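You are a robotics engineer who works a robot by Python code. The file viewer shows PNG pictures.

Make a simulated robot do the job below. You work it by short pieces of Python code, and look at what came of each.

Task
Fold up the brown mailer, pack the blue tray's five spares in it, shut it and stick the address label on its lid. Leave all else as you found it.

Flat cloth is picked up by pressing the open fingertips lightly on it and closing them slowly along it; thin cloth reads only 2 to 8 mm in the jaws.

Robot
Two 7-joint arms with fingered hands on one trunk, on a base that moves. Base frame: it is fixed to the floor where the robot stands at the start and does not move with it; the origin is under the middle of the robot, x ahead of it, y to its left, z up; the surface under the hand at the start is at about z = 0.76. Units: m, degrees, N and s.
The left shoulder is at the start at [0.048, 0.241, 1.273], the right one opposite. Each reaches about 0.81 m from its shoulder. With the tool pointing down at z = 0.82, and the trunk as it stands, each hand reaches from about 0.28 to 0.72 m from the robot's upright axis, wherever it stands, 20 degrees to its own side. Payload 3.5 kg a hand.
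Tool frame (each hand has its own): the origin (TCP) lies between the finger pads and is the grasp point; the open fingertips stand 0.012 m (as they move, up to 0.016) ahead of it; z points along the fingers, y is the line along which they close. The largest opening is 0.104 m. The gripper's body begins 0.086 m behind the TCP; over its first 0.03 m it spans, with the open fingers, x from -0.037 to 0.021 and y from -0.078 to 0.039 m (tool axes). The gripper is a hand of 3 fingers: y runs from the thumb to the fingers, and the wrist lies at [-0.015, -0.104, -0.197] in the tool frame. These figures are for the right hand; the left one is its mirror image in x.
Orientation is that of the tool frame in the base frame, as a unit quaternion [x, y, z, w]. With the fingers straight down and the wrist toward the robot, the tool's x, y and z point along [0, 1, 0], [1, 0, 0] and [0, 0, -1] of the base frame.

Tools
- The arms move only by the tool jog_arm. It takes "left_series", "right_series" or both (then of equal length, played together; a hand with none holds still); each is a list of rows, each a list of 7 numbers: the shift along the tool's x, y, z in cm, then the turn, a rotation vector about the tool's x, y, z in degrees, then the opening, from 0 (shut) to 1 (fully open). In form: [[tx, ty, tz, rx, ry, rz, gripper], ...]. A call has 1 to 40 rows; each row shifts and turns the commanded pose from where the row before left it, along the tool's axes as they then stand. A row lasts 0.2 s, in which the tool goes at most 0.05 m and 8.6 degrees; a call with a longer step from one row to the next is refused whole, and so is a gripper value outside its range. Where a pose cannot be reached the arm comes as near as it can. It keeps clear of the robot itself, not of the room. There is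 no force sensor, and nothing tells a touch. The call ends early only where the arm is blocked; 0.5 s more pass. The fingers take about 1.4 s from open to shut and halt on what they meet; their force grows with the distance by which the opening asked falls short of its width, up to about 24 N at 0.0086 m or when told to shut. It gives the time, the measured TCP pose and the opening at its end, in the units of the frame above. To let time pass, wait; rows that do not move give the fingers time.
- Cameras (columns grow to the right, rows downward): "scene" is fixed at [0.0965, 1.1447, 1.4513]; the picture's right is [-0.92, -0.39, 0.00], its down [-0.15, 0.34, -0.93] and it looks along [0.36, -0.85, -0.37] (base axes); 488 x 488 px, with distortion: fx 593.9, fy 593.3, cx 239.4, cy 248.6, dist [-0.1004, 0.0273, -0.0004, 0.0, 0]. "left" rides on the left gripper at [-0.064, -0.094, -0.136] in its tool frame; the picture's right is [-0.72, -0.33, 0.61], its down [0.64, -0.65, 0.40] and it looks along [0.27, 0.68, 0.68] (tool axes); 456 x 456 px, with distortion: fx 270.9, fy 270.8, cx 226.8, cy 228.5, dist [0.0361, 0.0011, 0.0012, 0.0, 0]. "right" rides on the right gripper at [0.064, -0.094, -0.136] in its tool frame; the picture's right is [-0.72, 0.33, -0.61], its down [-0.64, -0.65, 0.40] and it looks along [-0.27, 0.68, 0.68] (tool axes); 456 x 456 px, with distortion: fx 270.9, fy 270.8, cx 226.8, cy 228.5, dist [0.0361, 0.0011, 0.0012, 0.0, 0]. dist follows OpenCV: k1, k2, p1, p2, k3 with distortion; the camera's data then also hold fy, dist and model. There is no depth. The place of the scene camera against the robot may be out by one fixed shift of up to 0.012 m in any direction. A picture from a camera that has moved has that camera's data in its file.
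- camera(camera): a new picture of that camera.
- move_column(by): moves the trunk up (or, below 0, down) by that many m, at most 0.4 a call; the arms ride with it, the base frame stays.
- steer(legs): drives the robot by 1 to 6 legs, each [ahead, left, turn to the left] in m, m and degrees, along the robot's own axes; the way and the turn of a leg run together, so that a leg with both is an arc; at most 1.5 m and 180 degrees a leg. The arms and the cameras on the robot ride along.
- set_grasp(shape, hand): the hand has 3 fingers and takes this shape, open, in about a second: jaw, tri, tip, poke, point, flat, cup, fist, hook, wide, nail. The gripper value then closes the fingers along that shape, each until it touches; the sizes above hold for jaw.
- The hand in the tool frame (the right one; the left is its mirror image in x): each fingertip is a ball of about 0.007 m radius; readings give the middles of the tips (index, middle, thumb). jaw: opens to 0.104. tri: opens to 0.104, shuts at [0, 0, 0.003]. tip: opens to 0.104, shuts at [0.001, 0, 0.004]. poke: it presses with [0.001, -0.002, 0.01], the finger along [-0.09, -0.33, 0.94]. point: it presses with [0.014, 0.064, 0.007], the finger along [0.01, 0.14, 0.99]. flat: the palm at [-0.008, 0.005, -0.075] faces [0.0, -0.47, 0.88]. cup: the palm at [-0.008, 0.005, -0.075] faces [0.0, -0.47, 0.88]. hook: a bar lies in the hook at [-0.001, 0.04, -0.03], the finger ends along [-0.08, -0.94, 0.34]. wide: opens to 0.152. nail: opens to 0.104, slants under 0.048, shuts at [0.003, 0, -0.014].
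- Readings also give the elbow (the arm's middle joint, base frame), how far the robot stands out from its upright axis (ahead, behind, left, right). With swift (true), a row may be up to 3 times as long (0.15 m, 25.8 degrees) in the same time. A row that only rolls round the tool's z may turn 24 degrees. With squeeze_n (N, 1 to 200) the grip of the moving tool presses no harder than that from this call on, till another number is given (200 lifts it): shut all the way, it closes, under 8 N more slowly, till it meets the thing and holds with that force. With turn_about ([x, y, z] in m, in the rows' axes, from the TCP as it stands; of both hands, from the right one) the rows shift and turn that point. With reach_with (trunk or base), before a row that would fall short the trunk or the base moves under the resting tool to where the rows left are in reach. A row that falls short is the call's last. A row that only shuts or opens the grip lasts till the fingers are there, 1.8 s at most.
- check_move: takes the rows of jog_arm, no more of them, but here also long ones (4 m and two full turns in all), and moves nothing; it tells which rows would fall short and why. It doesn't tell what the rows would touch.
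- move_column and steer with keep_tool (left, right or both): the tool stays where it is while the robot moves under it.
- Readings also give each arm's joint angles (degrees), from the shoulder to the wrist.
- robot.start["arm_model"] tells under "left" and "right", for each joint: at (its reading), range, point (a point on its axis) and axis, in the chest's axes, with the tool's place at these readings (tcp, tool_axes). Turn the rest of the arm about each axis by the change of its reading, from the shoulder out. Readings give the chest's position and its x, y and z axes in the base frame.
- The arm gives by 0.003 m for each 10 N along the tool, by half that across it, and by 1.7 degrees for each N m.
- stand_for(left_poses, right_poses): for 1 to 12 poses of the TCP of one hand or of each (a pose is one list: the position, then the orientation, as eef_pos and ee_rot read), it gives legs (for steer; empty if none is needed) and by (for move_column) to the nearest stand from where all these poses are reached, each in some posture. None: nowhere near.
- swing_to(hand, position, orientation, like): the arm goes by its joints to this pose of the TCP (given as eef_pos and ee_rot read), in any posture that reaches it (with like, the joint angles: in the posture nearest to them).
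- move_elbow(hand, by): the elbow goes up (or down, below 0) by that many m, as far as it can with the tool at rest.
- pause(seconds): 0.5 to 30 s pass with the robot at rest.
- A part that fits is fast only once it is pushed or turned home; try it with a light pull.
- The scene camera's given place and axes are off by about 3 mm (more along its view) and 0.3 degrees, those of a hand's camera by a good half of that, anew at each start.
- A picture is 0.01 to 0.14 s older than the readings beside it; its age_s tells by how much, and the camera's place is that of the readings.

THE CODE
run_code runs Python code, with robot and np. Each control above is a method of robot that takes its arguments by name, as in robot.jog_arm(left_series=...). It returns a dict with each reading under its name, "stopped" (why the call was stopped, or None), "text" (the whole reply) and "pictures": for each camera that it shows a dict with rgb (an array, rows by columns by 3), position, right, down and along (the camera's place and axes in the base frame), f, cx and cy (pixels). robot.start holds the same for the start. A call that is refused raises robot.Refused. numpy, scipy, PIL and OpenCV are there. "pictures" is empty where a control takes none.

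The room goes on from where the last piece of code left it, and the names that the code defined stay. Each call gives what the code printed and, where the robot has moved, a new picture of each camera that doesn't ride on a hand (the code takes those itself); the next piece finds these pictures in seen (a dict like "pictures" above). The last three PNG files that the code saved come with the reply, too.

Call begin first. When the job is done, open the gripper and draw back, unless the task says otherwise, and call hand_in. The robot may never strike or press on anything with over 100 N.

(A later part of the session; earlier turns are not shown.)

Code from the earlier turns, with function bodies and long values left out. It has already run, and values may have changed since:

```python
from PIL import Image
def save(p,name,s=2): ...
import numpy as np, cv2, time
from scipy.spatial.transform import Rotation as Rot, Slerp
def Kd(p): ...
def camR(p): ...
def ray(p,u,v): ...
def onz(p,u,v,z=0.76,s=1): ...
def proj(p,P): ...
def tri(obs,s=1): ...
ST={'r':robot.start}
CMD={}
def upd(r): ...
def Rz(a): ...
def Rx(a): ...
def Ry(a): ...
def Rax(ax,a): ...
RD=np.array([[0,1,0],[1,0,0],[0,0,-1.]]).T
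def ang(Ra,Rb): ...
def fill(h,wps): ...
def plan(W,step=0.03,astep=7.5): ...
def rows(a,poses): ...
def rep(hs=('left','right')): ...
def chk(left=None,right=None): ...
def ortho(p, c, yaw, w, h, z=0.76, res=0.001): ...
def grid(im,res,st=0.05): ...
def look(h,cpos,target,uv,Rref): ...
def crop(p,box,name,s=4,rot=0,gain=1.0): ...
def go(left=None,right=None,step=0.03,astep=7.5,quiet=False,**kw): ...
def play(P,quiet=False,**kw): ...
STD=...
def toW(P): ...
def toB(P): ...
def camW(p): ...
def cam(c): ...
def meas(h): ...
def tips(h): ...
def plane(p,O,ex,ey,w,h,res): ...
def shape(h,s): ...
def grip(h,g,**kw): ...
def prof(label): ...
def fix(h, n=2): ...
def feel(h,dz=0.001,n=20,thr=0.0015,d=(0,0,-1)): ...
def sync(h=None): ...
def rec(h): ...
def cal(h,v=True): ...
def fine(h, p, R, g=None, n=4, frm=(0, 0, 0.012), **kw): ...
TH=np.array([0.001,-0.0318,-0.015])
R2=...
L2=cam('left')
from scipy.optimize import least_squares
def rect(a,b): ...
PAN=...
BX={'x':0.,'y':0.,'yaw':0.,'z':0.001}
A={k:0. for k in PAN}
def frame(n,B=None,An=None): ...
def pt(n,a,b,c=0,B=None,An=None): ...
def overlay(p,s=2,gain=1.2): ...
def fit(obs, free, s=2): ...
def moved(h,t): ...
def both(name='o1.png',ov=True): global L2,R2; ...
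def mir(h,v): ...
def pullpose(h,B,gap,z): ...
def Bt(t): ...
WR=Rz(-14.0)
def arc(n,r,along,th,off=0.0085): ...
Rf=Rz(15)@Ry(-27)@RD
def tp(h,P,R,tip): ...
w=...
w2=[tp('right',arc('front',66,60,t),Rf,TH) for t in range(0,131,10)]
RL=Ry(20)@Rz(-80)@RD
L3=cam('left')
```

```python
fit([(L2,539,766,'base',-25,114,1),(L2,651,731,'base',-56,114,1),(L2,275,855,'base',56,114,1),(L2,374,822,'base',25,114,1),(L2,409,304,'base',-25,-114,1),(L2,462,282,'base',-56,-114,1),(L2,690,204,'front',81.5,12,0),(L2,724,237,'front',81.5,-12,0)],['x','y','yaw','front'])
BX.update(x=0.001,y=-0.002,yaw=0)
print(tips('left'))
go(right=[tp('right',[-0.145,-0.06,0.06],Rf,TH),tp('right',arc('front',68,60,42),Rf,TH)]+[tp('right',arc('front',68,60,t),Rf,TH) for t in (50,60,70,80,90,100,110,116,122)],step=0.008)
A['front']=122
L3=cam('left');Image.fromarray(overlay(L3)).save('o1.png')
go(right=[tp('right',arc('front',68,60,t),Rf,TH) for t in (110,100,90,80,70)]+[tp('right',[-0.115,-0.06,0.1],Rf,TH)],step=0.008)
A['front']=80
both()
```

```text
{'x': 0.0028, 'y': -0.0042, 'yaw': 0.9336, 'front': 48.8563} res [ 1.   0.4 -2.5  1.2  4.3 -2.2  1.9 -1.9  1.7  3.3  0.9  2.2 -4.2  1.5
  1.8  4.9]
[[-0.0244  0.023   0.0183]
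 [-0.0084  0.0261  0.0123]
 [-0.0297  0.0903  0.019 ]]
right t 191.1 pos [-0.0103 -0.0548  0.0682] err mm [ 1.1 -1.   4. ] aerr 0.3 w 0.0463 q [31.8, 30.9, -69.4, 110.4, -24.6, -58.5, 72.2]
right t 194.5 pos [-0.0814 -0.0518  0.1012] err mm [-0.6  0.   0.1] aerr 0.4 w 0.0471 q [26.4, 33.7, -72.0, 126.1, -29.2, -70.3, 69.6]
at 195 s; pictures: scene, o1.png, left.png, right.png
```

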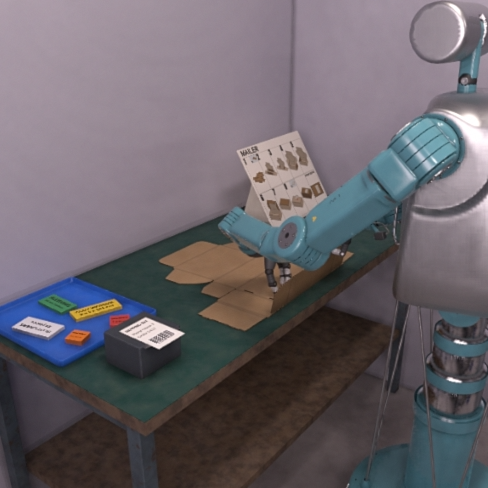

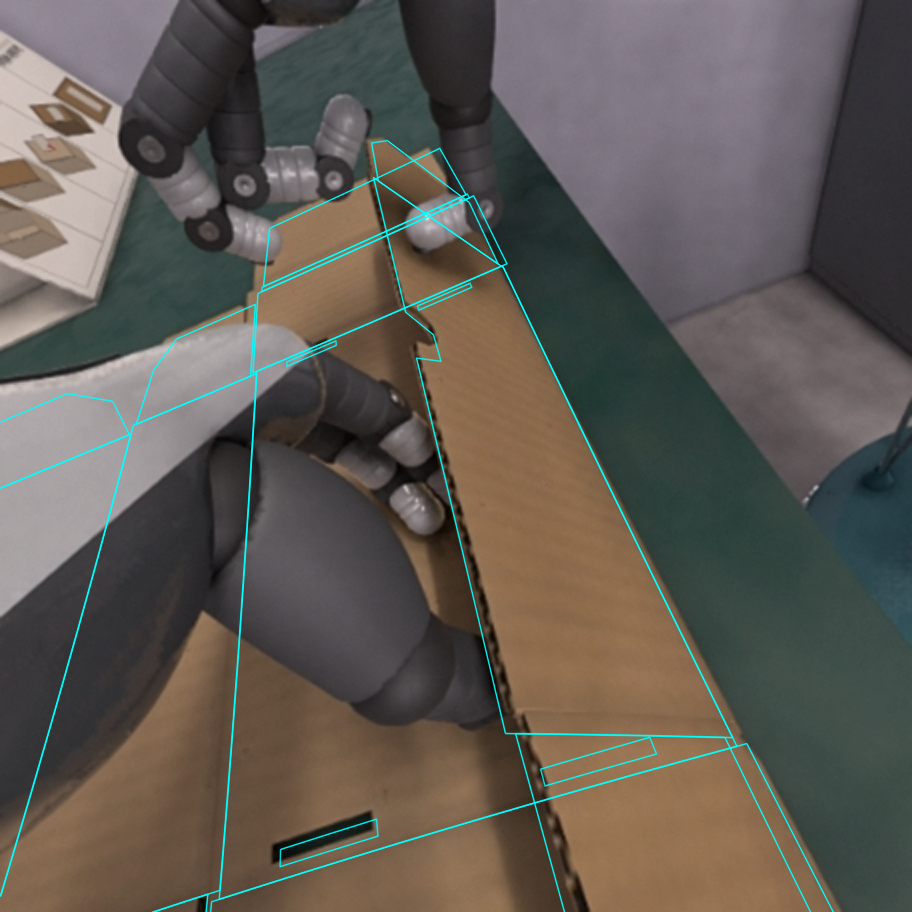

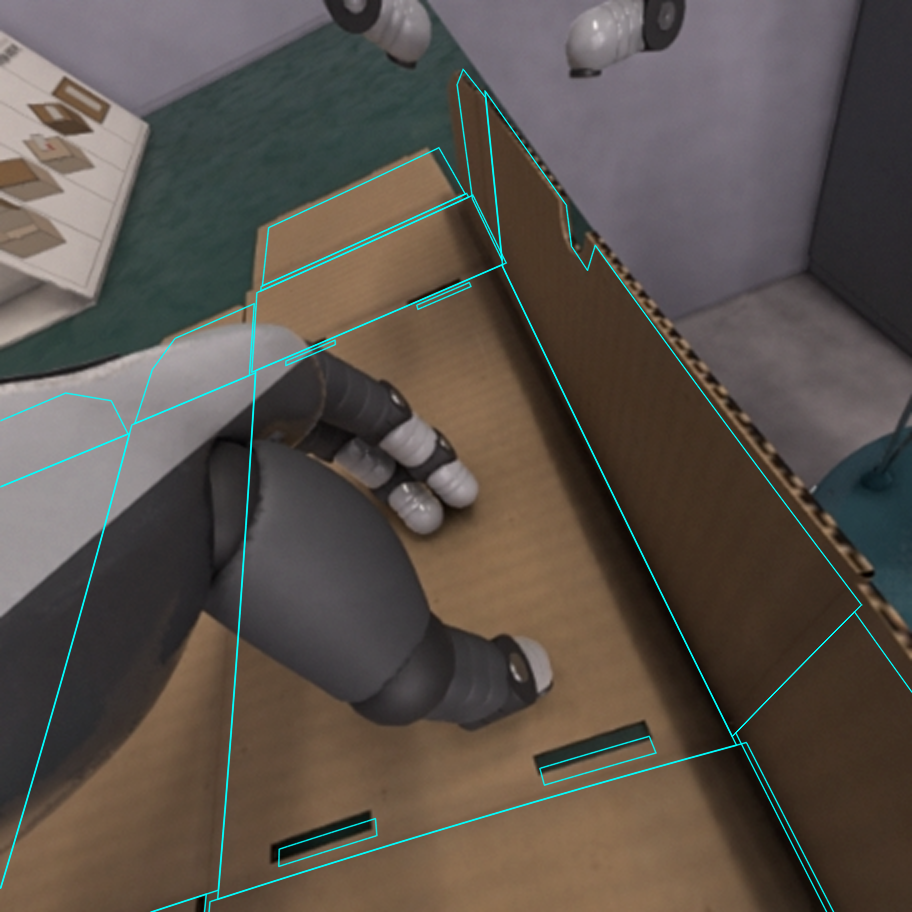

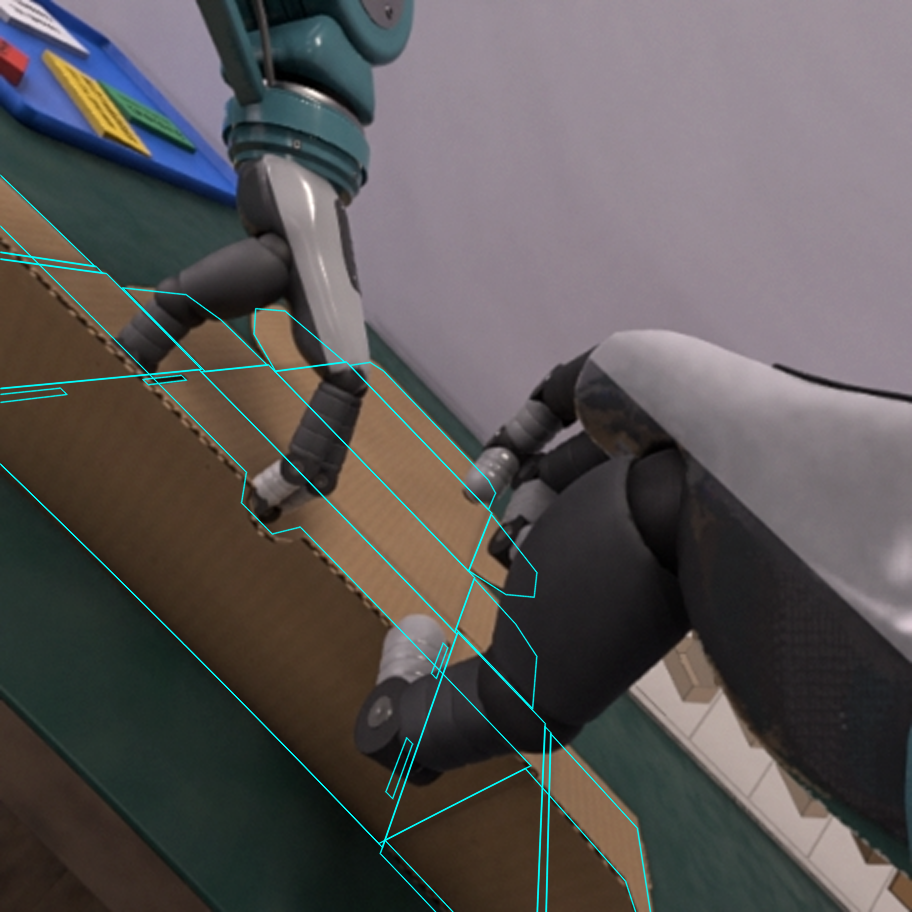

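```python
go(left=[([-0.02,0.07,0.13],RL)],right=[([-0.09,-0.12,0.14],Rf),([-0.05,-0.25,0.14],Rz(45)@RD)])
Rg=Ry(-10)@RD; Pg=pt('front',42,0)
H=pt('front',0,0)
def tiltlift(a,h): return (H+Ry(-a)@(Pg-H)+[0,0,h],Ry(-a)@Rg)
chk(left=[(Pg+Rg@[0,0,-0.07],Rg),(Pg,Rg),tiltlift(15,0.02),tiltlift(30,0.05),tiltlift(40,0.08)])
print(ST['r']['chest position'],ST['r']['trunk travel left (down, up)'],toW(ST['r']['chest position']))
# own arm model
AM=robot.start['arm_model']
def fk(h,q):
    m=AM[h];R=np.eye(3);t=np.zeros(3);pts=[]
    for i in range(7):
        p=np.array(m['point'][i]);pts.append(R@p+t)
        Ri=Rax(m['axis'][i],q[i]-m['at'][i]); t=t+R@(p-Ri@p); R=R@Ri
    return R@np.array(m['tcp'])+t,R@np.array(m['tool_axes']).T,np.array(pts)
def chest():
    r=ST['r'];return toW(r['chest position']),WR.T@np.array(r['chest axes']).T
def ik(h,p,R,C=None,q0=None,n=1):
    c,Rc=C or chest(); pl=Rc.T@(np.array(p)-c);Rl=Rc.T@R
    rg=np.array(AM[h]['range']);q0=np.clip(np.array(q0 if q0 is not None else ST['r'][h+'_joint angles'],float),rg[:,0]+1.1,rg[:,1]-1.1)
    best=None
    for k in range(n):
        s=q0 if k==0 else rg[:,0]+2+np.random.rand(7)*(rg[:,1]-rg[:,0]-4)
        def f(q):
            a,b,_=fk(h,q);return np.r_[(a-pl)*1000,np.degrees(Rot.from_matrix(b.T@Rl).as_rotvec())*3,(q-q0)*0.01]
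        r=least_squares(f,s,bounds=(rg[:,0]+1,rg[:,1]-1),max_nfev=60)
        if best is None or r.cost<best.cost: best=r
    pts=fk(h,best.x)[2]@Rc.T+c
    return best.x,np.linalg.norm(best.fun[:6]),pts
for h in ('left','right'):
    c,Rc=chest();a,b,_=fk(h,ST['r'][h+'_joint angles']);print(Rc@a+c,meas(h)[0])
```

```text
left t 195.8 pos [-0.02    0.0717  0.1309] err mm [-0.   1.7  0.9] aerr 0.3 w 0.0523 q [52.4, 14.9, -38.4, 74.0, 73.8, -92.7, -36.6]
right t 195.8 pos [-0.091  -0.1205  0.1412] err mm [-1.  -0.5  1.2] aerr 0.3 w 0.0471 q [26.2, 49.5, -67.8, 139.2, -22.9, -68.8, 71.1]
every row is in reach
left fingertips at the last pose, as now bent (base frame): [[0.473, -0.248, 0.891], [0.478, -0.231, 0.892], [0.432, -0.231, 0.841]]
[0.122, -0.1496, 1.2236] [-0.317, 0.437] [-0.4466  0.0014  0.4636]
[-0.0204  0.071   0.1314] [-0.02    0.0717  0.1309]
[-0.0919 -0.1206  0.1411] [-0.091  -0.1205  0.1412]
at 196 s; pictures: scene
```

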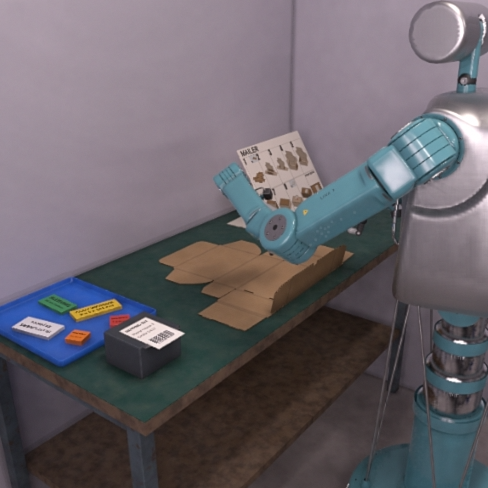

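```python
_fill=fill
def go(left=None,right=None,step=0.03,astep=7.5,quiet=False,**kw):
    W={}
    if left is not None: W['left']=list(left)
    if right is not None: W['right']=list(right)
    n=max(len(w) for w in W.values())
    for h in W: W[h]+=[(None,)]*(n-len(W[h]))
    P=plan(W,step,astep); return play(P,quiet,**kw)
go(right=[([-0.03,-0.27,0.12],Rz(45)@RD)])
def robW():
    x,y,hd=ST['r']['robot x, y, heading']; return toW([x,y,0.76])[:2],hd+14.0
def chestat(x,y,hd,dz=0):
    c,Rc=chest();(x0,y0),h0=robW();R=Rz(hd-h0)
    return R@(c-[x0,y0,0])+[x,y,dz],R@Rc
print(robW())
for yaw in (45,60):
  Rs=Rz(yaw)@Ry(-25)@RD; pr=tp('right',[0.225,-0.16,0.017],Rs,TH)
  for st in [(-0.487,0,0,0),(-0.45,0,0,-0.05),(-0.42,0,0,-0.05),(-0.45,0,20,0),(-0.45,0,20,-0.05),(-0.45,-0.1,20,-0.05),(-0.47,-0.1,25,-0.05)]:
    C=chestat(*st); q,e,pts=ik('right',*pr,C=C); q2,e2,p2=ik('left',*tiltlift(40,0.08),C=C,n=3)
    print(yaw,st,'R',round(e,1),np.round(q),'L',round(e2,1),np.round(q2))
```

```text
right t 197.6 pos [-0.0311 -0.2703  0.1219] err mm [-1.1 -0.3  1.9] aerr 0.1 w 0.0471 q [62.4, 70.3, -77.0, 110.6, 75.8, -39.2, -5.1]
(array([-0.4857, -0.0015]), 0.3000000000000007)
45 (-0.487, 0, 0, 0) R 47.6 [  64.    6.  -66.   11.  145.  -26. -102.] L 0.0 [-26. -15. -34. 106.  57.  27. -84.]
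45 (-0.45, 0, 0, -0.05) R 4.1 [ 68.   8. -65.  11. 139. -37. -94.] L 0.1 [ 10.  14. -80. 117. -79. -83.  75.]
45 (-0.42, 0, 0, -0.05) R 0.0 [ 55.  19. -48.  42. 104. -33. -69.] L 0.0 [  6.  14. -82. 119. -84. -84.  75.]
45 (-0.45, 0, 20, 0) R 0.0 [  68.   46. -112.   50.   49.   25.   41.] L 0.0 [-16.  -4. -56. 100.  76.  33. -96.]
45 (-0.45, 0, 20, -0.05) R 0.0 [  77.   53. -115.   64.   51.   18.   39.] L 0.1 [ 10.   5. -81. 110. -74. -64.  72.]
45 (-0.45, -0.1, 20, -0.05) R 0.0 [ 52.  43. -63.  65.  91. -11. -30.] L 0.0 [-35. -17. -29. 123.  37.  -7. -68.]
45 (-0.47, -0.1, 25, -0.05) R 0.0 [ 46.  46. -54.  64.  97. -13. -38.] L 0.0 [-30. -20. -30. 118.  33. -11. -65.]
60 (-0.487, 0, 0, 0) R 64.6 [  66.    7.  -71.   11.  146.  -35. -106.] L 0.1 [  1.   9. -64. 106. -85. -65.  83.]
60 (-0.45, 0, 0, -0.05) R 24.3 [ 68.   8. -57.  11. 128. -47. -99.] L 0.0 [  30.   14.  -99.  117.  -67. -103.   81.]
60 (-0.42, 0, 0, -0.05) R 6.0 [  68.   10.  -63.   11.  135.  -52. -100.] L 0.0 [  6.  14. -82. 119. -84. -84.  75.]
60 (-0.45, 0, 20, 0) R 0.0 [  67.   36. -121.   24.   34.   49.   59.] L 0.0 [  33.    5. -105.  100.  -63.  -86.   91.]
60 (-0.45, 0, 20, -0.05) R 0.0 [  79.   46. -125.   48.   33.   39.   57.] L 0.0 [  32.    5. -100.  110.  -62.  -85.   80.]
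60 (-0.45, -0.1, 20, -0.05) R 0.0 [ 48.  34. -41.  52. 110. -36. -72.] L 0.1 [-35. -16. -29. 123.  34.  -7. -65.]
60 (-0.47, -0.1, 25, -0.05) R 0.0 [  80.   43. -124.   50.   40.   30.   53.] L 0.0 [-30. -20. -30. 118.  33. -11. -65.]
at 198 s; pictures: scene
```

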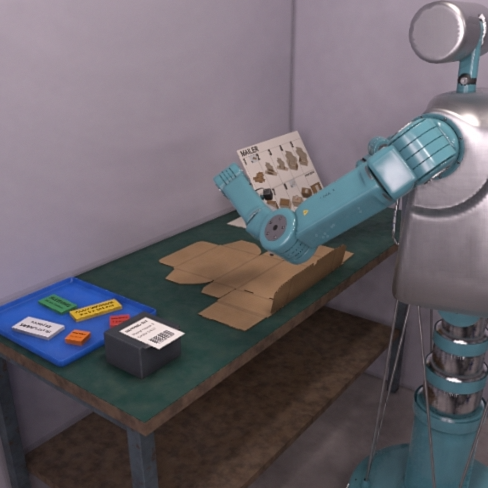

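```python
go(left=[(Pg+Rg@[0,0,-0.085],Rg,0.45)])
fine('left',Pg+Rg@[0,0,-0.06],Rg)
go(left=[(Pg,Rg)],step=0.015)
grip('left',0,squeeze_n=200); rep(['left'])
go(left=[tiltlift(15,0.01),tiltlift(30,0.02)],step=0.008,astep=3)
both(ov=False)
```

```text
left t 200.4 pos [-0.0946 -0.0029  0.1259] err mm [ 1.9 -0.9 -0.2] aerr 0.1 w 0.0469 q [21.2, 3.7, -58.8, 120.1, -25.5, -98.2, 51.0]
cal left 12 [ 0.1 -0.2 -0.1] 0.09
left t 206.4 pos [-0.0837 -0.      0.0428] err mm [-1.9  2.   0.4] aerr 0.3 w 0.0469 q [18.0, 7.1, -59.6, 107.2, -26.7, -82.8, 58.9]
left t 208.8 pos [-0.0836 -0.0003  0.0429] err mm [-1.8  1.7  0.5] aerr 0.3 w 0.0003 q [18.0, 7.0, -59.6, 107.2, -26.7, -82.8, 58.9]
left t 211.4 pos [-0.1019 -0.0031  0.0539] err mm [-0.4 -1.1  0.7] aerr 0.5 w 0.0 q [11.7, 11.9, -73.4, 101.0, -67.7, -74.1, 84.7]
at 212 s; pictures: scene, left.png, right.png
```

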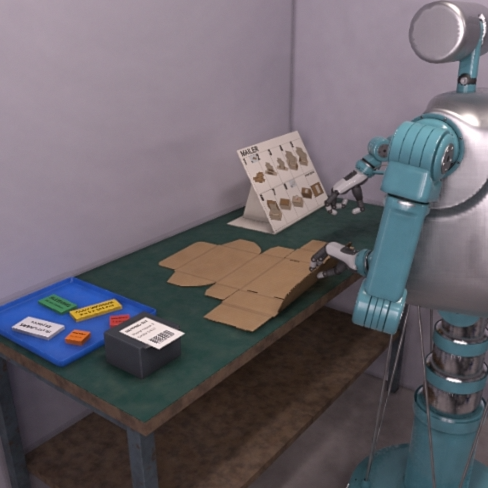

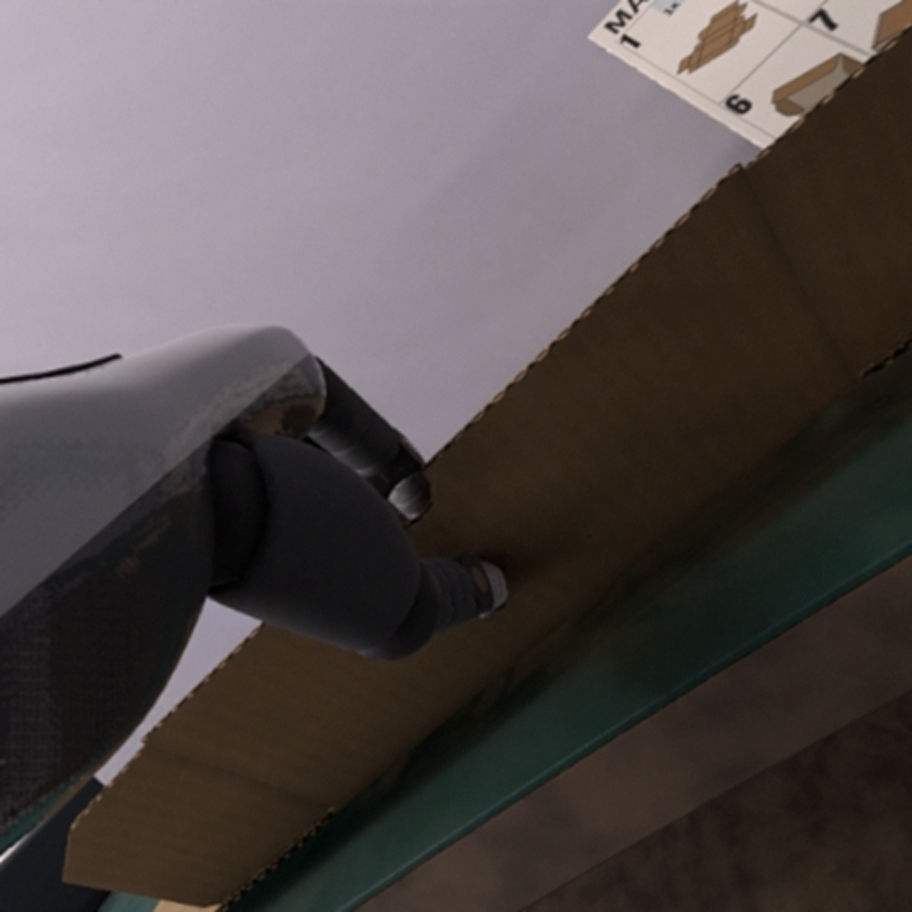

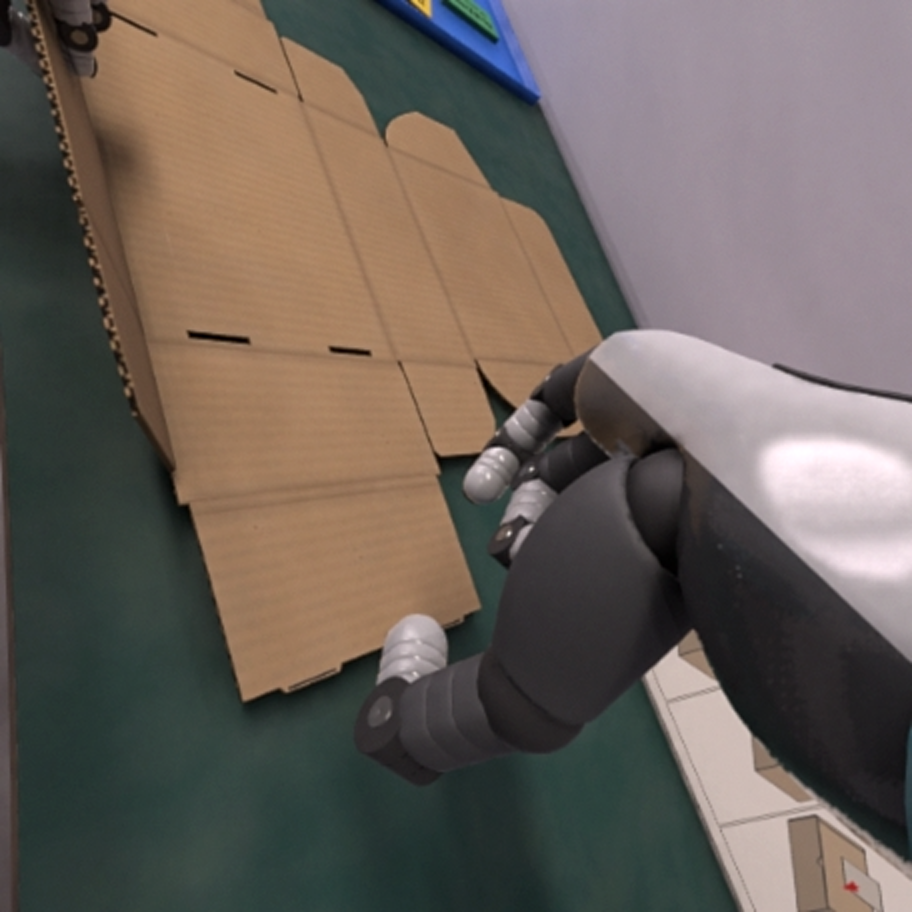

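```python
Bflat=dict(BX);Aflat=dict(A)
fit([(R2,189,333,'base',-56,-114,1),(R2,249,340,'base',-25,-114,1),(R2,330,349,'base',25,-114,1),(R2,371,353,'base',56,-114,1),(R2,236,72,'base',25,114,1),(R2,276,91,'base',56,114,1),(R2,157,35,'base',-25,114,1),
 (R2,476,360,'back',82,-117,1),(R2,386,145,'lid',0,112,1),(R2,497,196,'lid',146,110,1),(R2,244,702,'inR',80,-71,1),(R2,481,608,'inR',80,71,1),(R2,180,503,'outR',83,-78,1),(R2,440,472,'outR',83,78,1)],['x','y','z','yaw','pitch','roll','back','lid','outR'])
for q in [('base',-75,0),('base',75,0),('back',82,0),('lid',146,0),('tuck',78,0),('dustR',71,65),('inR',80,0)]: print(q,pt(*q))
Image.fromarray(overlay(R2)).save('right.png')
```

```text
{'x': -0.0081, 'y': -0.0024, 'z': 0.0117, 'yaw': 3.6246, 'pitch': 2.098, 'roll': -1.6383, 'back': 1.0567, 'lid': -0.8185, 'outR': -0.3799} res [-0.   0.3  0.9 -0.2 -0.  -0.7  0.2 -0.5 -0.5  0.6  0.9  1.2 -0.3 -0.1
  2.3  5.5 -0.1 -2.1 -3.3 -2.9 -1.  -0.8  0.3 -0.3 -0.4 -1.   0.9  1.4]
('base', -75, 0) [-0.0829 -0.0071  0.0144]
('base', 75, 0) [0.0667 0.0024 0.0089]
('back', 82, 0) [0.149  0.0076 0.0074]
('lid', 146, 0) [0.2947 0.0169 0.0027]
('tuck', 78, 0) [0.3725 0.0218 0.0001]
('dustR', 71, 65) [ 0.2255 -0.1688  0.0105]
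('inR', 80, 0) [ 0.0104 -0.2892  0.0188]
at 212 s; pictures: right.png
```

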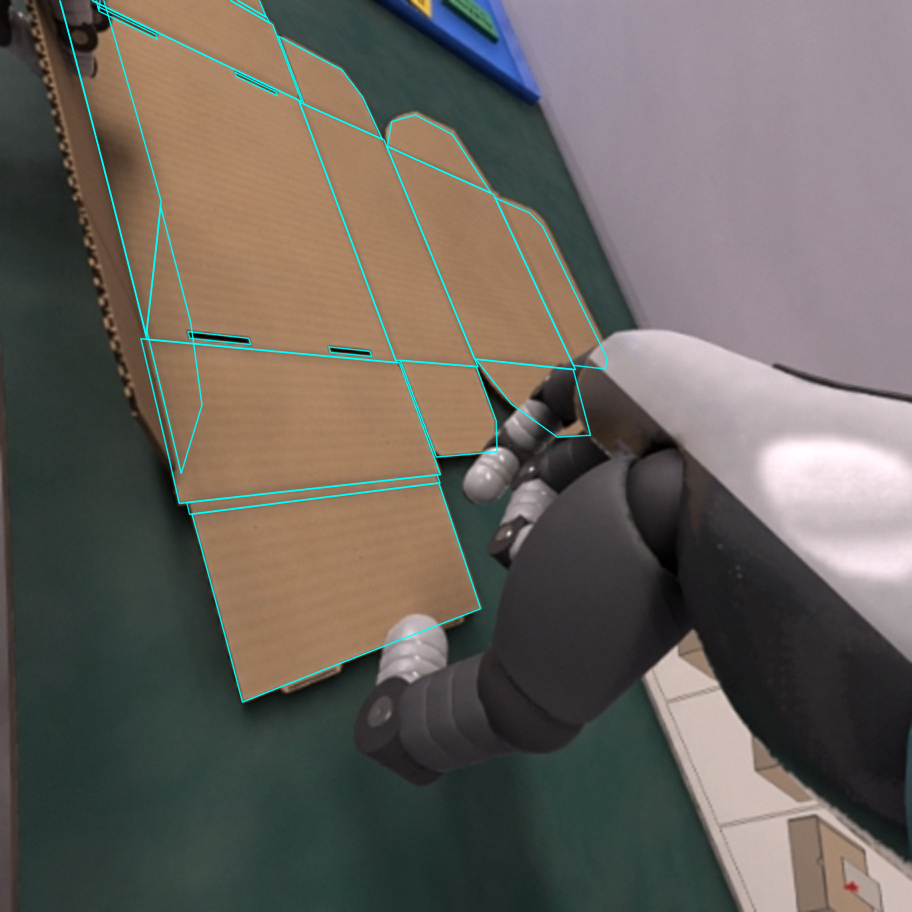

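```python
go(left=[tiltlift(15,0.006),tiltlift(0,0)],step=0.008,astep=3,quiet=True)
grip('left',0.45)
go(left=[(Pg+Rg@[0,0,-0.07],Rg),([-0.06,0.17,0.16],Rz(-25)@RD)],right=[([-0.06,-0.2,0.16],Rz(25)@RD)])
BX.clear();BX.update(Bflat);A.update(Aflat)
# hand as chains of spheres (right hand, tool frame, mm)
def chain(pts):
    out=[]
    for (a,ra),(b,rb) in zip(pts[:-1],pts[1:]):
        a=np.array(a,float);b=np.array(b,float);n=max(2,int(np.linalg.norm(b-a)/6)+1)
        for t in np.linspace(0,1,n): out.append(np.r_[a+(b-a)*t,ra+(rb-ra)*t])
    return np.array(out)
def lerp(g,tab):
    gs=sorted(tab);T=np.array([tab[k] for k in gs],float)
    return np.array([[np.interp(g,gs,T[:,i,j]) for j in range(T.shape[2])] for i in range(T.shape[1])])
MIDC=[(-10,29,-31),(-10,1,-32),(-9,-4,-46)]
def handm(sh,g):
    if sh in('jaw','tip'):
        I=lerp(g,{1:[(7,49,-30),(6,56,-7),(6,58.5,3.7)],.4:[(7,45,-29),(6,38,-5),(6,28,4)],0:[(7,23,-29),(6,13,-5),(6,7,4)]})
        M=lerp(g,{1:[(-11,64,-42),(-11,67,-13),(-11,58.5,4)],.4:[(-11,52,-34),(-11,40,-8),(-11,28,4)],0:[(-11,33,-30),(-11,19,-6),(-11,7,4)]}) if sh=='jaw' else MIDC
        T=lerp(g,{1:[(0,-43,-51),(0,-53,-15),(0,-59,2)],.4:[(0,-41,-50),(0,-37,-13),(0,-28,3)],0:[(0,-27,-46),(0,-14,-12),(0,-8,3)]})
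    if sh=='nail':
        I=lerp(g,{.46:[(4,60,-41),(2,48,-18),(1.3,31.5,-14)],.15:[(4,50,-33),(3,32,-14),(2.7,14,-14)],0:[(4,42,-30),(3,23,-12),(3.5,7,-13)]});M=MIDC
        T=lerp(g,{.46:[(0,-47,-54),(1,-53,-19),(1,-32,-15)],.15:[(0,-46,-54),(1,-38,-17),(2,-15,-14.5)],0:[(0,-44,-53),(1,-29,-17),(1.4,-8,-15)]})
    if sh=='poke': I=[(5,24,-29),(3,14,-6),(1.5,7,5.4)];M=[(-10,33,-31),(-10,5,-30),(-9.5,-4,-43)];T=[(3,-40,-45),(7,-14,-20),(10,0.6,-39)]
    if sh=='point': I=[(11,49,-31),(13,58,-9),(14.4,63,1)];M=[(-10,24,-31),(-10,-3,-36),(-10,-8,-52)];T=[(10,-8,-46),(15,22,-22),(18.4,35,-28)]
    if sh=='flat': I=[(9,70,-47),(10,86,-30),(11.4,94,-21)];M=[(-11,72,-47),(-11,92,-27),(-11,102,-14.5)];T=[(25,10,-68),(34,42,-54),(40,57,-48)]
    d={'index':chain([((8,35,-75),10),(I[0],9),(I[1],8),(I[2],7.5)]),'middle':chain([((-11,35,-77),10),(M[0],9),(M[1],8),(M[2],7.5)]),
       'thumb':chain([((2,-28,-92),13),((np.array([2,-28,-92])+T[0])/2,15),(T[0],10),(T[1],9),(T[2],7.5)]),
       'palm':np.vstack([chain([((x,27,-83),13),((x,-45,-122),20)]) for x in (-12,6)]),
       'wrist':chain([((-12,-68,-150),36),((-15,-104,-197),48)]),
       'cam':chain([((67,-102,-143),20),((40,-100,-165),18)])}
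    return d
def polyd(Q,poly):
    poly=np.array(poly,float);a=poly;b=np.roll(poly,-1,0);e=b-a
    w=Q[:,None,:2]-a[None];t=np.clip((w*e).sum(-1)/(e*e).sum(-1),0,1)
    d=np.linalg.norm(w-t[...,None]*e,axis=-1).min(1)
    y=Q[:,1:2];x=Q[:,0:1]
    cr=((a[:,1]>y)!=(b[:,1]>y))&(x<a[:,0]+(y-a[:,1])*e[:,0]/np.where(e[:,1]==0,1e-9,e[:,1]))
    d[cr.sum(1)%2==1]=0
    return np.hypot(d,Q[:,2])
def hpts(h,sh,g,p,R):
    o={}
    for k,S in handm(sh,g).items():
        X=S[:,:3].copy()
        if h=='left': X[:,0]*=-1
        o[k]=(X@R.T+np.array(p)*1000,S[:,3])
    return o
def clear(h,sh,g,p,R,An=None,B=None,thr=12,skip=(),other=None):
    out=[];F={n:frame(n,B,An) for n in PAN if n not in skip}
    for k,(X,r) in hpts(h,sh,g,p,R).items():
        on=X[:,0]+r>TEDGE*1000
        if on.any():
            d=(X[on,2]-r[on]).min()
            if d<thr: out.append((round(d),k,'table'))
        for n,(o,Rp) in F.items():
            d=(polyd((X-o*1000)@Rp,PAN[n][3])-r-1).min()
            if d<thr: out.append((round(d),k,n))
        if other is not None:
            for k2,(X2,r2) in hpts('left' if h=='right' else 'right',*other).items():
                d=(np.linalg.norm(X[:,None]-X2[None],axis=-1)-r[:,None]-r2[None]).min()
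                if d<thr+10: out.append((round(d),k,'o-'+k2))
    return ' '.join('%s/%s:%d'%(b,c,a) for a,b,c in sorted(out))
TEDGE=-0.127
both()
```

```text
left t 218.2 pos [-0.0585  0.1718  0.162 ] err mm [1.5 1.8 2. ] aerr 0.1 w 0.0459 q [26.0, 35.1, -27.8, 130.1, 33.1, -87.9, 21.9]
right t 218.2 pos [-0.0574 -0.1988  0.1614] err mm [2.6 1.2 1.4] aerr 0.1 w 0.0471 q [63.4, 64.0, -75.0, 130.1, 43.1, -60.4, 47.6]
at 218 s; pictures: scene, left.png, right.png
```

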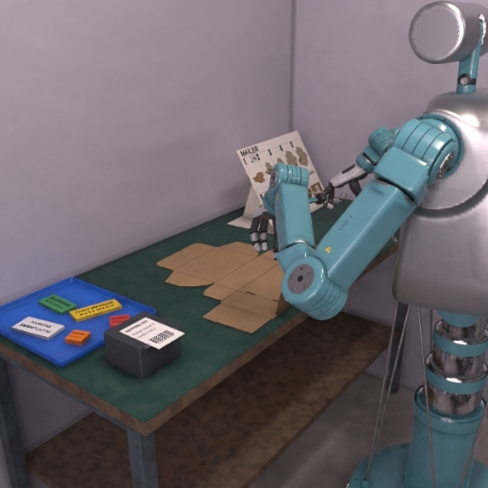

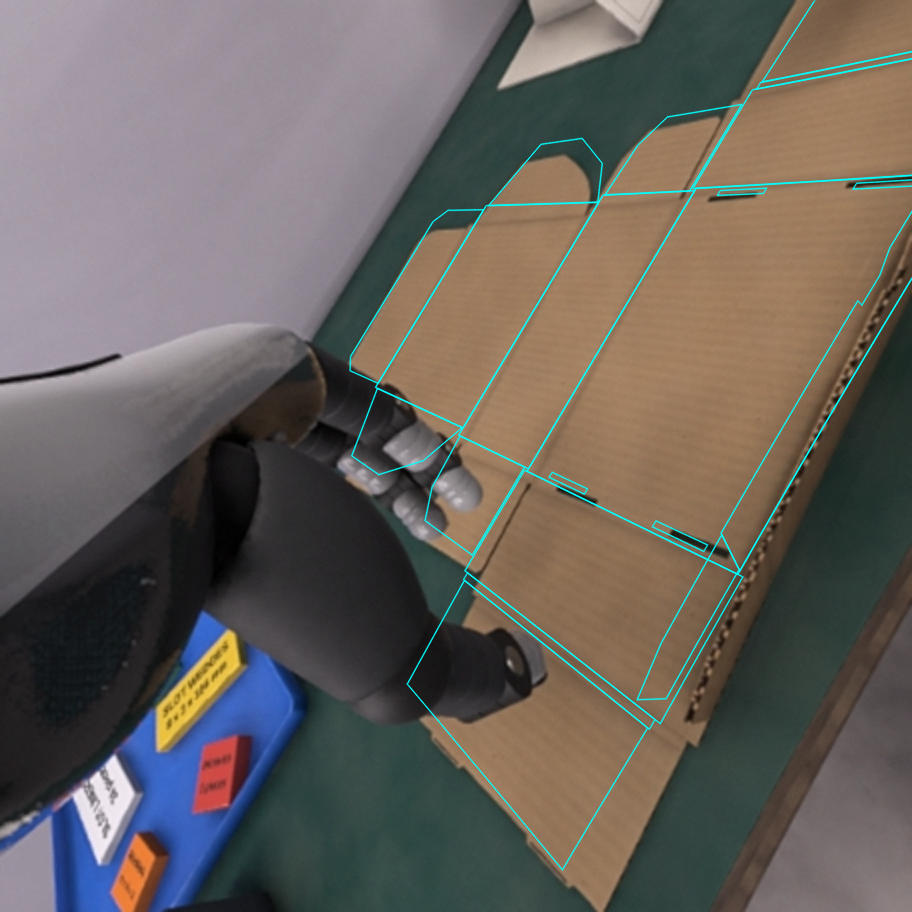

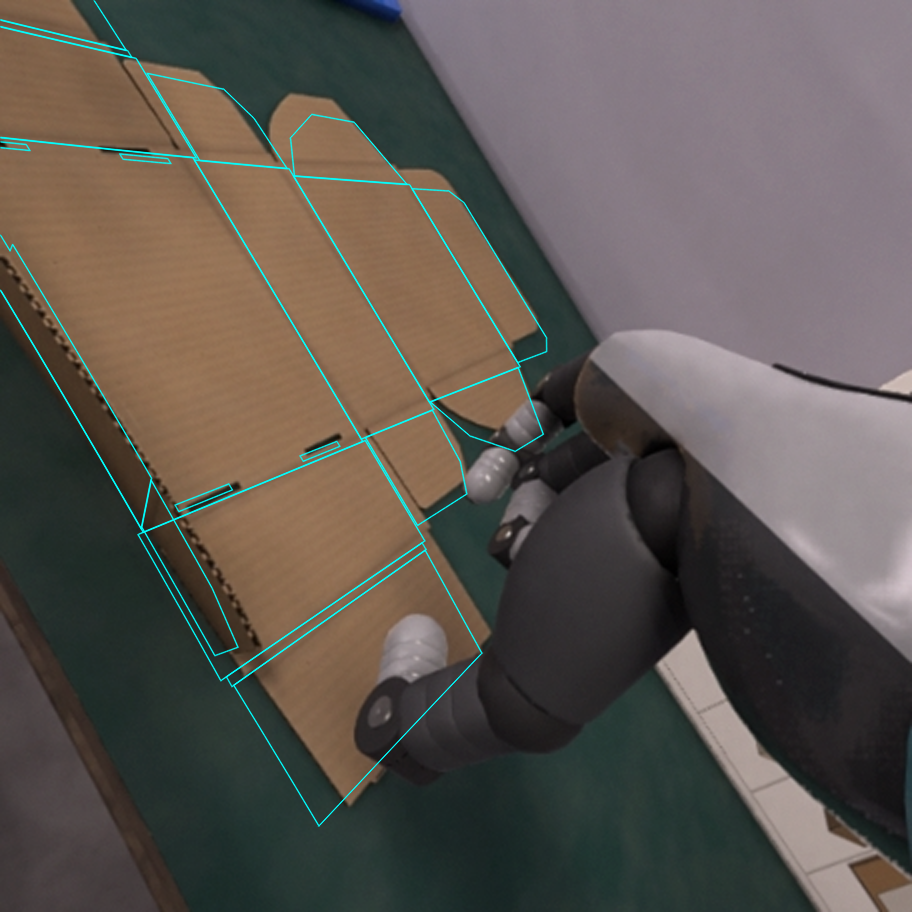

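```python
fit([(L2,558,489,'base',56,114,1),(L2,596,501,'base',25,114,1),(L2,671,532,'base',-25,114,1),(L2,727,555,'base',-56,114,1),(L2,710,200,'base',56,-114,1),(L2,756,195,'base',25,-114,1),(R2,305,452,'base',25,-114,1),(R2,340,437,'base',56,-114,1),(R2,238,485,'base',-25,-114,1),(R2,103,150,'base',25,114,1),(R2,149,152,'base',56,114,1),(L2,602,910,'inL',80,71,1),(R2,349,805,'inR',80,-71,1),(R2,257,645,'earFR',73,-64,0),(L2,690,720,'earFL',73,64,0)],['x','y','yaw','front'])
def bk(th,flex=0.5):
    An=dict(A);e=flex*min(th,40);An.update(back=th,lid=0.8*e,dustR=e);return An
def thumbpath(th):
    An=bk(th);P=pt('dustR',52,78,-8.5,An=An);L=th+An['lid']
    P[2]=max(P[2],0.016)
    R=Rz(BX['yaw'])@Ry(-np.interp(L,[0,30,116],[0,25,92]))@Rz(np.interp(L,[0,90],[55,85]))@Ry(-25)@RD
    return tp('right',P,R,TH),An
RLh=Rz(BX['yaw'])@Rx(-12)@Rz(-75)@RD; PLh=np.array([-0.025,0.04,0.012])
for th in (8,15,25,40,55,70,85,100):
    (p,R),An=thumbpath(th)
    print(th,p,'R:',clear('right','nail',.45,p,R,An,other=('jaw',.3,PLh,RLh)),'| L:',clear('left','jaw',.3,PLh,RLh,An,thr=20))
    for st in [(-0.45,-0.03,15,-0.03),(-0.46,-0.05,22,-0.03)]:
        q,e,pts=ik('right',p,R,C=chestat(*st),q0=[50,40,-60,65,80,-15,-20]); print('    ',round(e,1),np.round(q),'elbow',pts[3])
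```

```text
{'x': -0.0026, 'y': -0.0006, 'yaw': 3.916, 'front': 77.3202} res [ 0.2 -3.   0.7  0.   0.4 -1.8  1.1 -2.6 -1.8 -1.6 -1.  -1.1 -0.6 -1.1
 -1.  -2.8 -0.4 -1.8 -3.5 -0.8 -0.6 -0.4  1.6 -2.5 -1.8 -1.3 -0.2  1.6
 -2.   1.4]
8 [ 0.259  -0.116   0.0257] R: thumb/dustR:-8 thumb/table:7 index/dustR:11 index/lid:12 middle/dustR:12 | L: thumb/base:-5 thumb/table:-3 index/base:3 middle/base:3 index/table:5 middle/table:5
     0.0 [  54.   23.  -27.   27.  113.  -50. -104.] elbow [-0.0875 -0.2892  0.2557]
     0.0 [ 44.  32. -24.  41. 113. -45. -97.] elbow [-0.092  -0.3178  0.2382]
15 [ 0.2506 -0.1157  0.0537] R: thumb/dustR:-6 | L: thumb/base:-5 thumb/table:-3 index/base:3 middle/base:3 index/table:5 middle/table:5
     0.0 [  46.   28.  -26.   46.  112.  -47. -103.] elbow [-0.113  -0.3228  0.2351]
     0.0 [  38.   35.  -21.   54.  113.  -43. -100.] elbow [-0.1116 -0.3427  0.2272]
25 [ 0.2309 -0.1157  0.0899] R: thumb/dustR:-4 | L: thumb/base:-5 thumb/table:-3 index/base:3 middle/base:3 index/table:5 middle/table:5
     0.0 [  76.   48. -108.   63.   35.   34.   18.] elbow [-0.0797 -0.3877  0.3418]
     0.0 [  71.   56. -101.   69.   36.   31.   14.] elbow [-0.0713 -0.4033  0.3424]
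40 [ 0.1873 -0.1162  0.1314] R: thumb/dustR:-1 | L: thumb/base:-5 thumb/table:-3 index/base:3 middle/base:3 index/table:5 middle/table:5
     0.0 [ 70.  59. -96.  83.  32.  29.  -4.] elbow [-0.1156 -0.4391  0.3455]
     0.0 [ 61.  67. -87.  87.  35.  27.  -9.] elbow [-0.1068 -0.4502  0.346 ]
55 [ 0.1489 -0.1181  0.1516] R: thumb/dustR:0 | L: thumb/base:-5 thumb/table:-3 index/base:3 middle/base:3 index/table:5 middle/table:5
     0.0 [ 61.  66. -86.  95.  32.  26. -21.] elbow [-0.1455 -0.4669  0.3429]
     0.0 [ 49.  73. -76.  99.  38.  25. -28.] elbow [-0.1336 -0.4754  0.348 ]
70 [ 0.107  -0.1204  0.161 ] R: thumb/dustR:0 | L: thumb/base:-5 thumb/table:-3 index/base:3 middle/base:3 index/table:5 middle/table:5
     0.0 [ 48.  71. -75. 105.  34.  25. -40.] elbow [-0.1752 -0.4873  0.3391]
     0.0 [ 36.  77. -67. 109.  46.  26. -52.] elbow [-0.1563 -0.4934  0.3524]
85 [ 0.0649 -0.1231  0.1614] R: thumb/dustR:0 middle/dustR:11 | L: thumb/base:-5 thumb/table:-3 index/base:3 middle/base:3 index/table:5 middle/table:5
     0.0 [ 31.  72. -65. 111.  41.  29. -65.] elbow [-0.2023 -0.4989  0.329 ]
     0.0 [ 26.  78. -64. 114.  56.  34. -78.] elbow [-0.171  -0.5021  0.3515]
100 [ 0.0243 -0.1259  0.1516] R: thumb/dustR:0 middle/dustR:10 | L: wrist/dustL:-7 thumb/base:-5 thumb/table:-3 index/base:3 middle/base:3 index/table:5 middle/table:5
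     0.0 [ 20.  71. -63. 112.  43.  38. -85.] elbow [-0.2204 -0.501   0.3138]
     0.0 [ 17.  76. -65. 114.  55.  44. -96.] elbow [-0.1819 -0.5024  0.3347]
at 218 s; pictures: none, as the robot has not moved
```

```python
def stand(x,y,hd,**kw):
    (x0,y0),h0=robW(); d=Rz(-hd)[:2,:2]@np.array([x-x0,y-y0]); legs=[]
    if abs(hd-h0)>0.7: legs.append([0,0,float(hd-h0)])
    if np.linalg.norm(d)>0.005: legs.append([float(d[0]),float(d[1]),0])
    r=upd(robot.steer(legs=legs,**kw)); sync(); print('stand',robW(),r['stopped'],[ (k,r[k]) for k in r if k not in STD])
def col(by):
    r=upd(robot.move_column(by=by)); sync(); print('chest',chest()[0],chest()[1][:,2],r['stopped'])
stand(-0.455,-0.03,18); col(-0.03)
Rg=Rz(BX['yaw'])@Ry(-12)@RD; Pg=pt('front',45,0); H=pt('front',0,0)
def tiltlift(a,h): return (H+Ry(-a)@(Pg-H)+[0,0,h],Ry(-a)@Rg)
chk(left=[(Pg+Rg@[0,0,-0.07],Rg),(Pg,Rg),tiltlift(10,0.03),tiltlift(20,0.07)])
chk(left=[(PLh,Rz(-60)@RD)])
Rs=Rz(BX['yaw']+55)@Ry(-25)@RD
chk(right=[tp('right',[0.2,-0.22,0.1],Rs,TH),tp('right',[0.21,-0.21,0.016],Rs,TH)]+[thumbpath(t)[0] for t in (5,15,25,40,55,70,85,95)])
```

```text
stand (array([-0.4538, -0.0298]), 18.2) None []
chest [-0.4081 -0.0122  0.4334] [0.1309 0.0428 0.9905] None
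left hand would fall short: row 1, 2, 3, 4 (row 1: the arm would meet the robot's body; short by 0.057 m and 4.0 degrees; the last pose is in reach with the trunk moved by 0.1 m; with reach_with the robot looks for a place from which the rows are in reach)
left fingertips at the last pose, as now bent (base frame): [[0.481, -0.251, 0.88], [0.484, -0.234, 0.88], [0.43, -0.237, 0.849]]
every row is in reach
left fingertips at the last pose, as now bent (base frame): [[0.543, -0.245, 0.767], [0.56, -0.24, 0.767], [0.532, -0.184, 0.768]]
every row is in reach
right fingertips at the last pose, as now bent (base frame): [[0.54, -0.365, 0.918], [0.517, -0.407, 0.924], [0.556, -0.425, 0.912]]
at 222 s; pictures: scene
```

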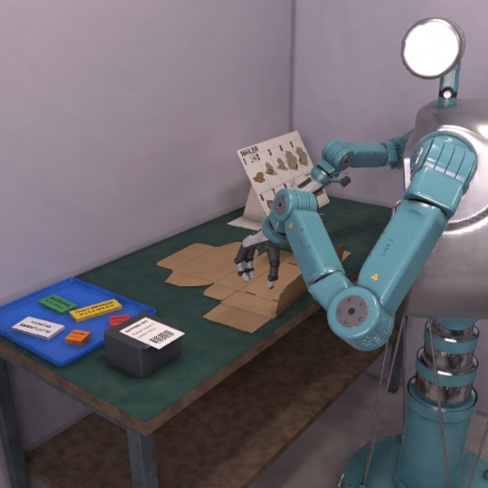

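```python
for lean in (25,40):
  for ti in (0,10):
    Rg=Rz(BX['yaw'])@Ry(-ti)@Rx(-lean)@RD; Pg=pt('front',50,0)
    print(lean,ti,clear('left','jaw',.45,Pg,Rg))
    a={'left_series':rows(CMD['left'],fill('left',[(Pg+[-0.01,0.02,0.07],Rg),(Pg,Rg),tiltlift(5,0.03),tiltlift(10,0.07)]))}
    print('   ',robot.check_move(**a)['text'].split('\n')[0])
```

```text
25 0 
    every row is in reach
25 10 
    left hand would fall short: row 4 (row 4: the arm would meet the robot's body; short by 0.007 m and 1.0 degrees; the last pose is in reach with the trunk moved by 0.05 m; with reach_with the robot looks for a place from which the rows are in reach)
40 0 
    every row is in reach
40 10 
    every row is in reach
at 222 s; pictures: scene
```

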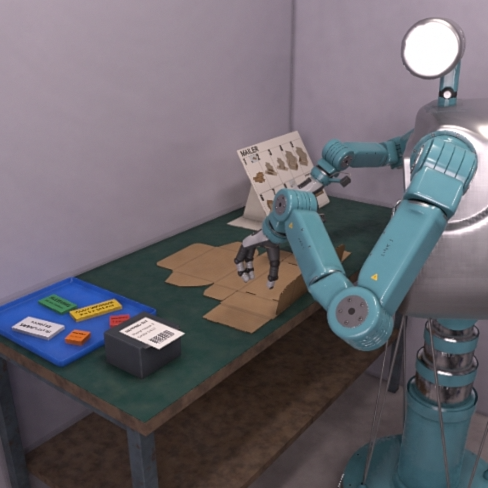

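```python
Rg=Rz(BX['yaw']-4)@Ry(-8)@Rx(-35)@RD; Pg=pt('front',50,25)
def lift(a,h,ro): 
    Q=Rx(-ro)@Ry(-a); return (H+Q@(Pg-H)+[0,0,h],Q@Rg)
chk(left=[(Pg+[-0.01,0.02,0.07],Rg),(Pg,Rg),lift(5,0.025,4),lift(8,0.05,8)])
go(left=[(CMD['left'][0]*[1,1,0]+[0,0,0.15],),(Pg+[-0.01,0.03,0.09],Rg,0.45)],right=[tp('right',[0.1,-0.26,0.14],Rs,TH)])
fine('left',Pg+[-0.008,0.02,0.06],Rg)
go(left=[(Pg,Rg)],step=0.015)
grip('left',0,squeeze_n=14); rep(['left'])
go(left=[lift(5,0.025,4),lift(8,0.05,8)],step=0.008,astep=3)
go(right=[tp('right',[0.18,-0.25,0.08],Rs,TH)])
both(ov=False)
```

```text
every row is in reach
left fingertips at the last pose, as now bent (base frame): [[0.485, -0.273, 0.869], [0.491, -0.262, 0.858], [0.43, -0.256, 0.849]]
left t 225.9 pos [-0.0959 -0.0008  0.14  ] err mm [1.3 0.7 0.2] aerr 0.4 w 0.0459 q [19.2, 11.3, -50.2, 128.6, 11.8, -70.8, 51.3]
right t 225.9 pos [ 0.1196 -0.2302  0.1392] err mm [ 0.6  0.2 -0.6] aerr 0.0 w 0.0471 q [15.2, 82.1, -30.2, 100.1, 145.5, -24.5, -78.7]
cal left 4 [ 0.5  0.7 -0. ] 0.36
left t 232.7 pos [-0.0869 -0.0307  0.0487] err mm [ 0.2  0.7 -1.1] aerr 0.2 w 0.0459 q [13.8, 10.0, -54.4, 111.5, 5.3, -51.0, 50.3]
left t 235.1 pos [-0.0865 -0.0304  0.0483] err mm [ 0.6  1.  -1.5] aerr 0.2 w 0.0007 q [13.8, 10.0, -54.4, 111.4, 5.3, -50.9, 50.3]
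left t 237.3 pos [-0.0961 -0.0246  0.0997] err mm [-2.3  0.1 -1.4] aerr 0.4 w 0.0003 q [10.0, 14.8, -52.5, 119.8, 5.3, -42.0, 52.2]
right t 238.7 pos [ 0.2001 -0.2179  0.0796] err mm [ 1.1  2.6 -0.2] aerr 0.2 w 0.0471 q [35.9, 58.9, -37.2, 70.6, 127.7, -40.2, -77.0]
at 239 s; pictures: scene, left.png, right.png
```

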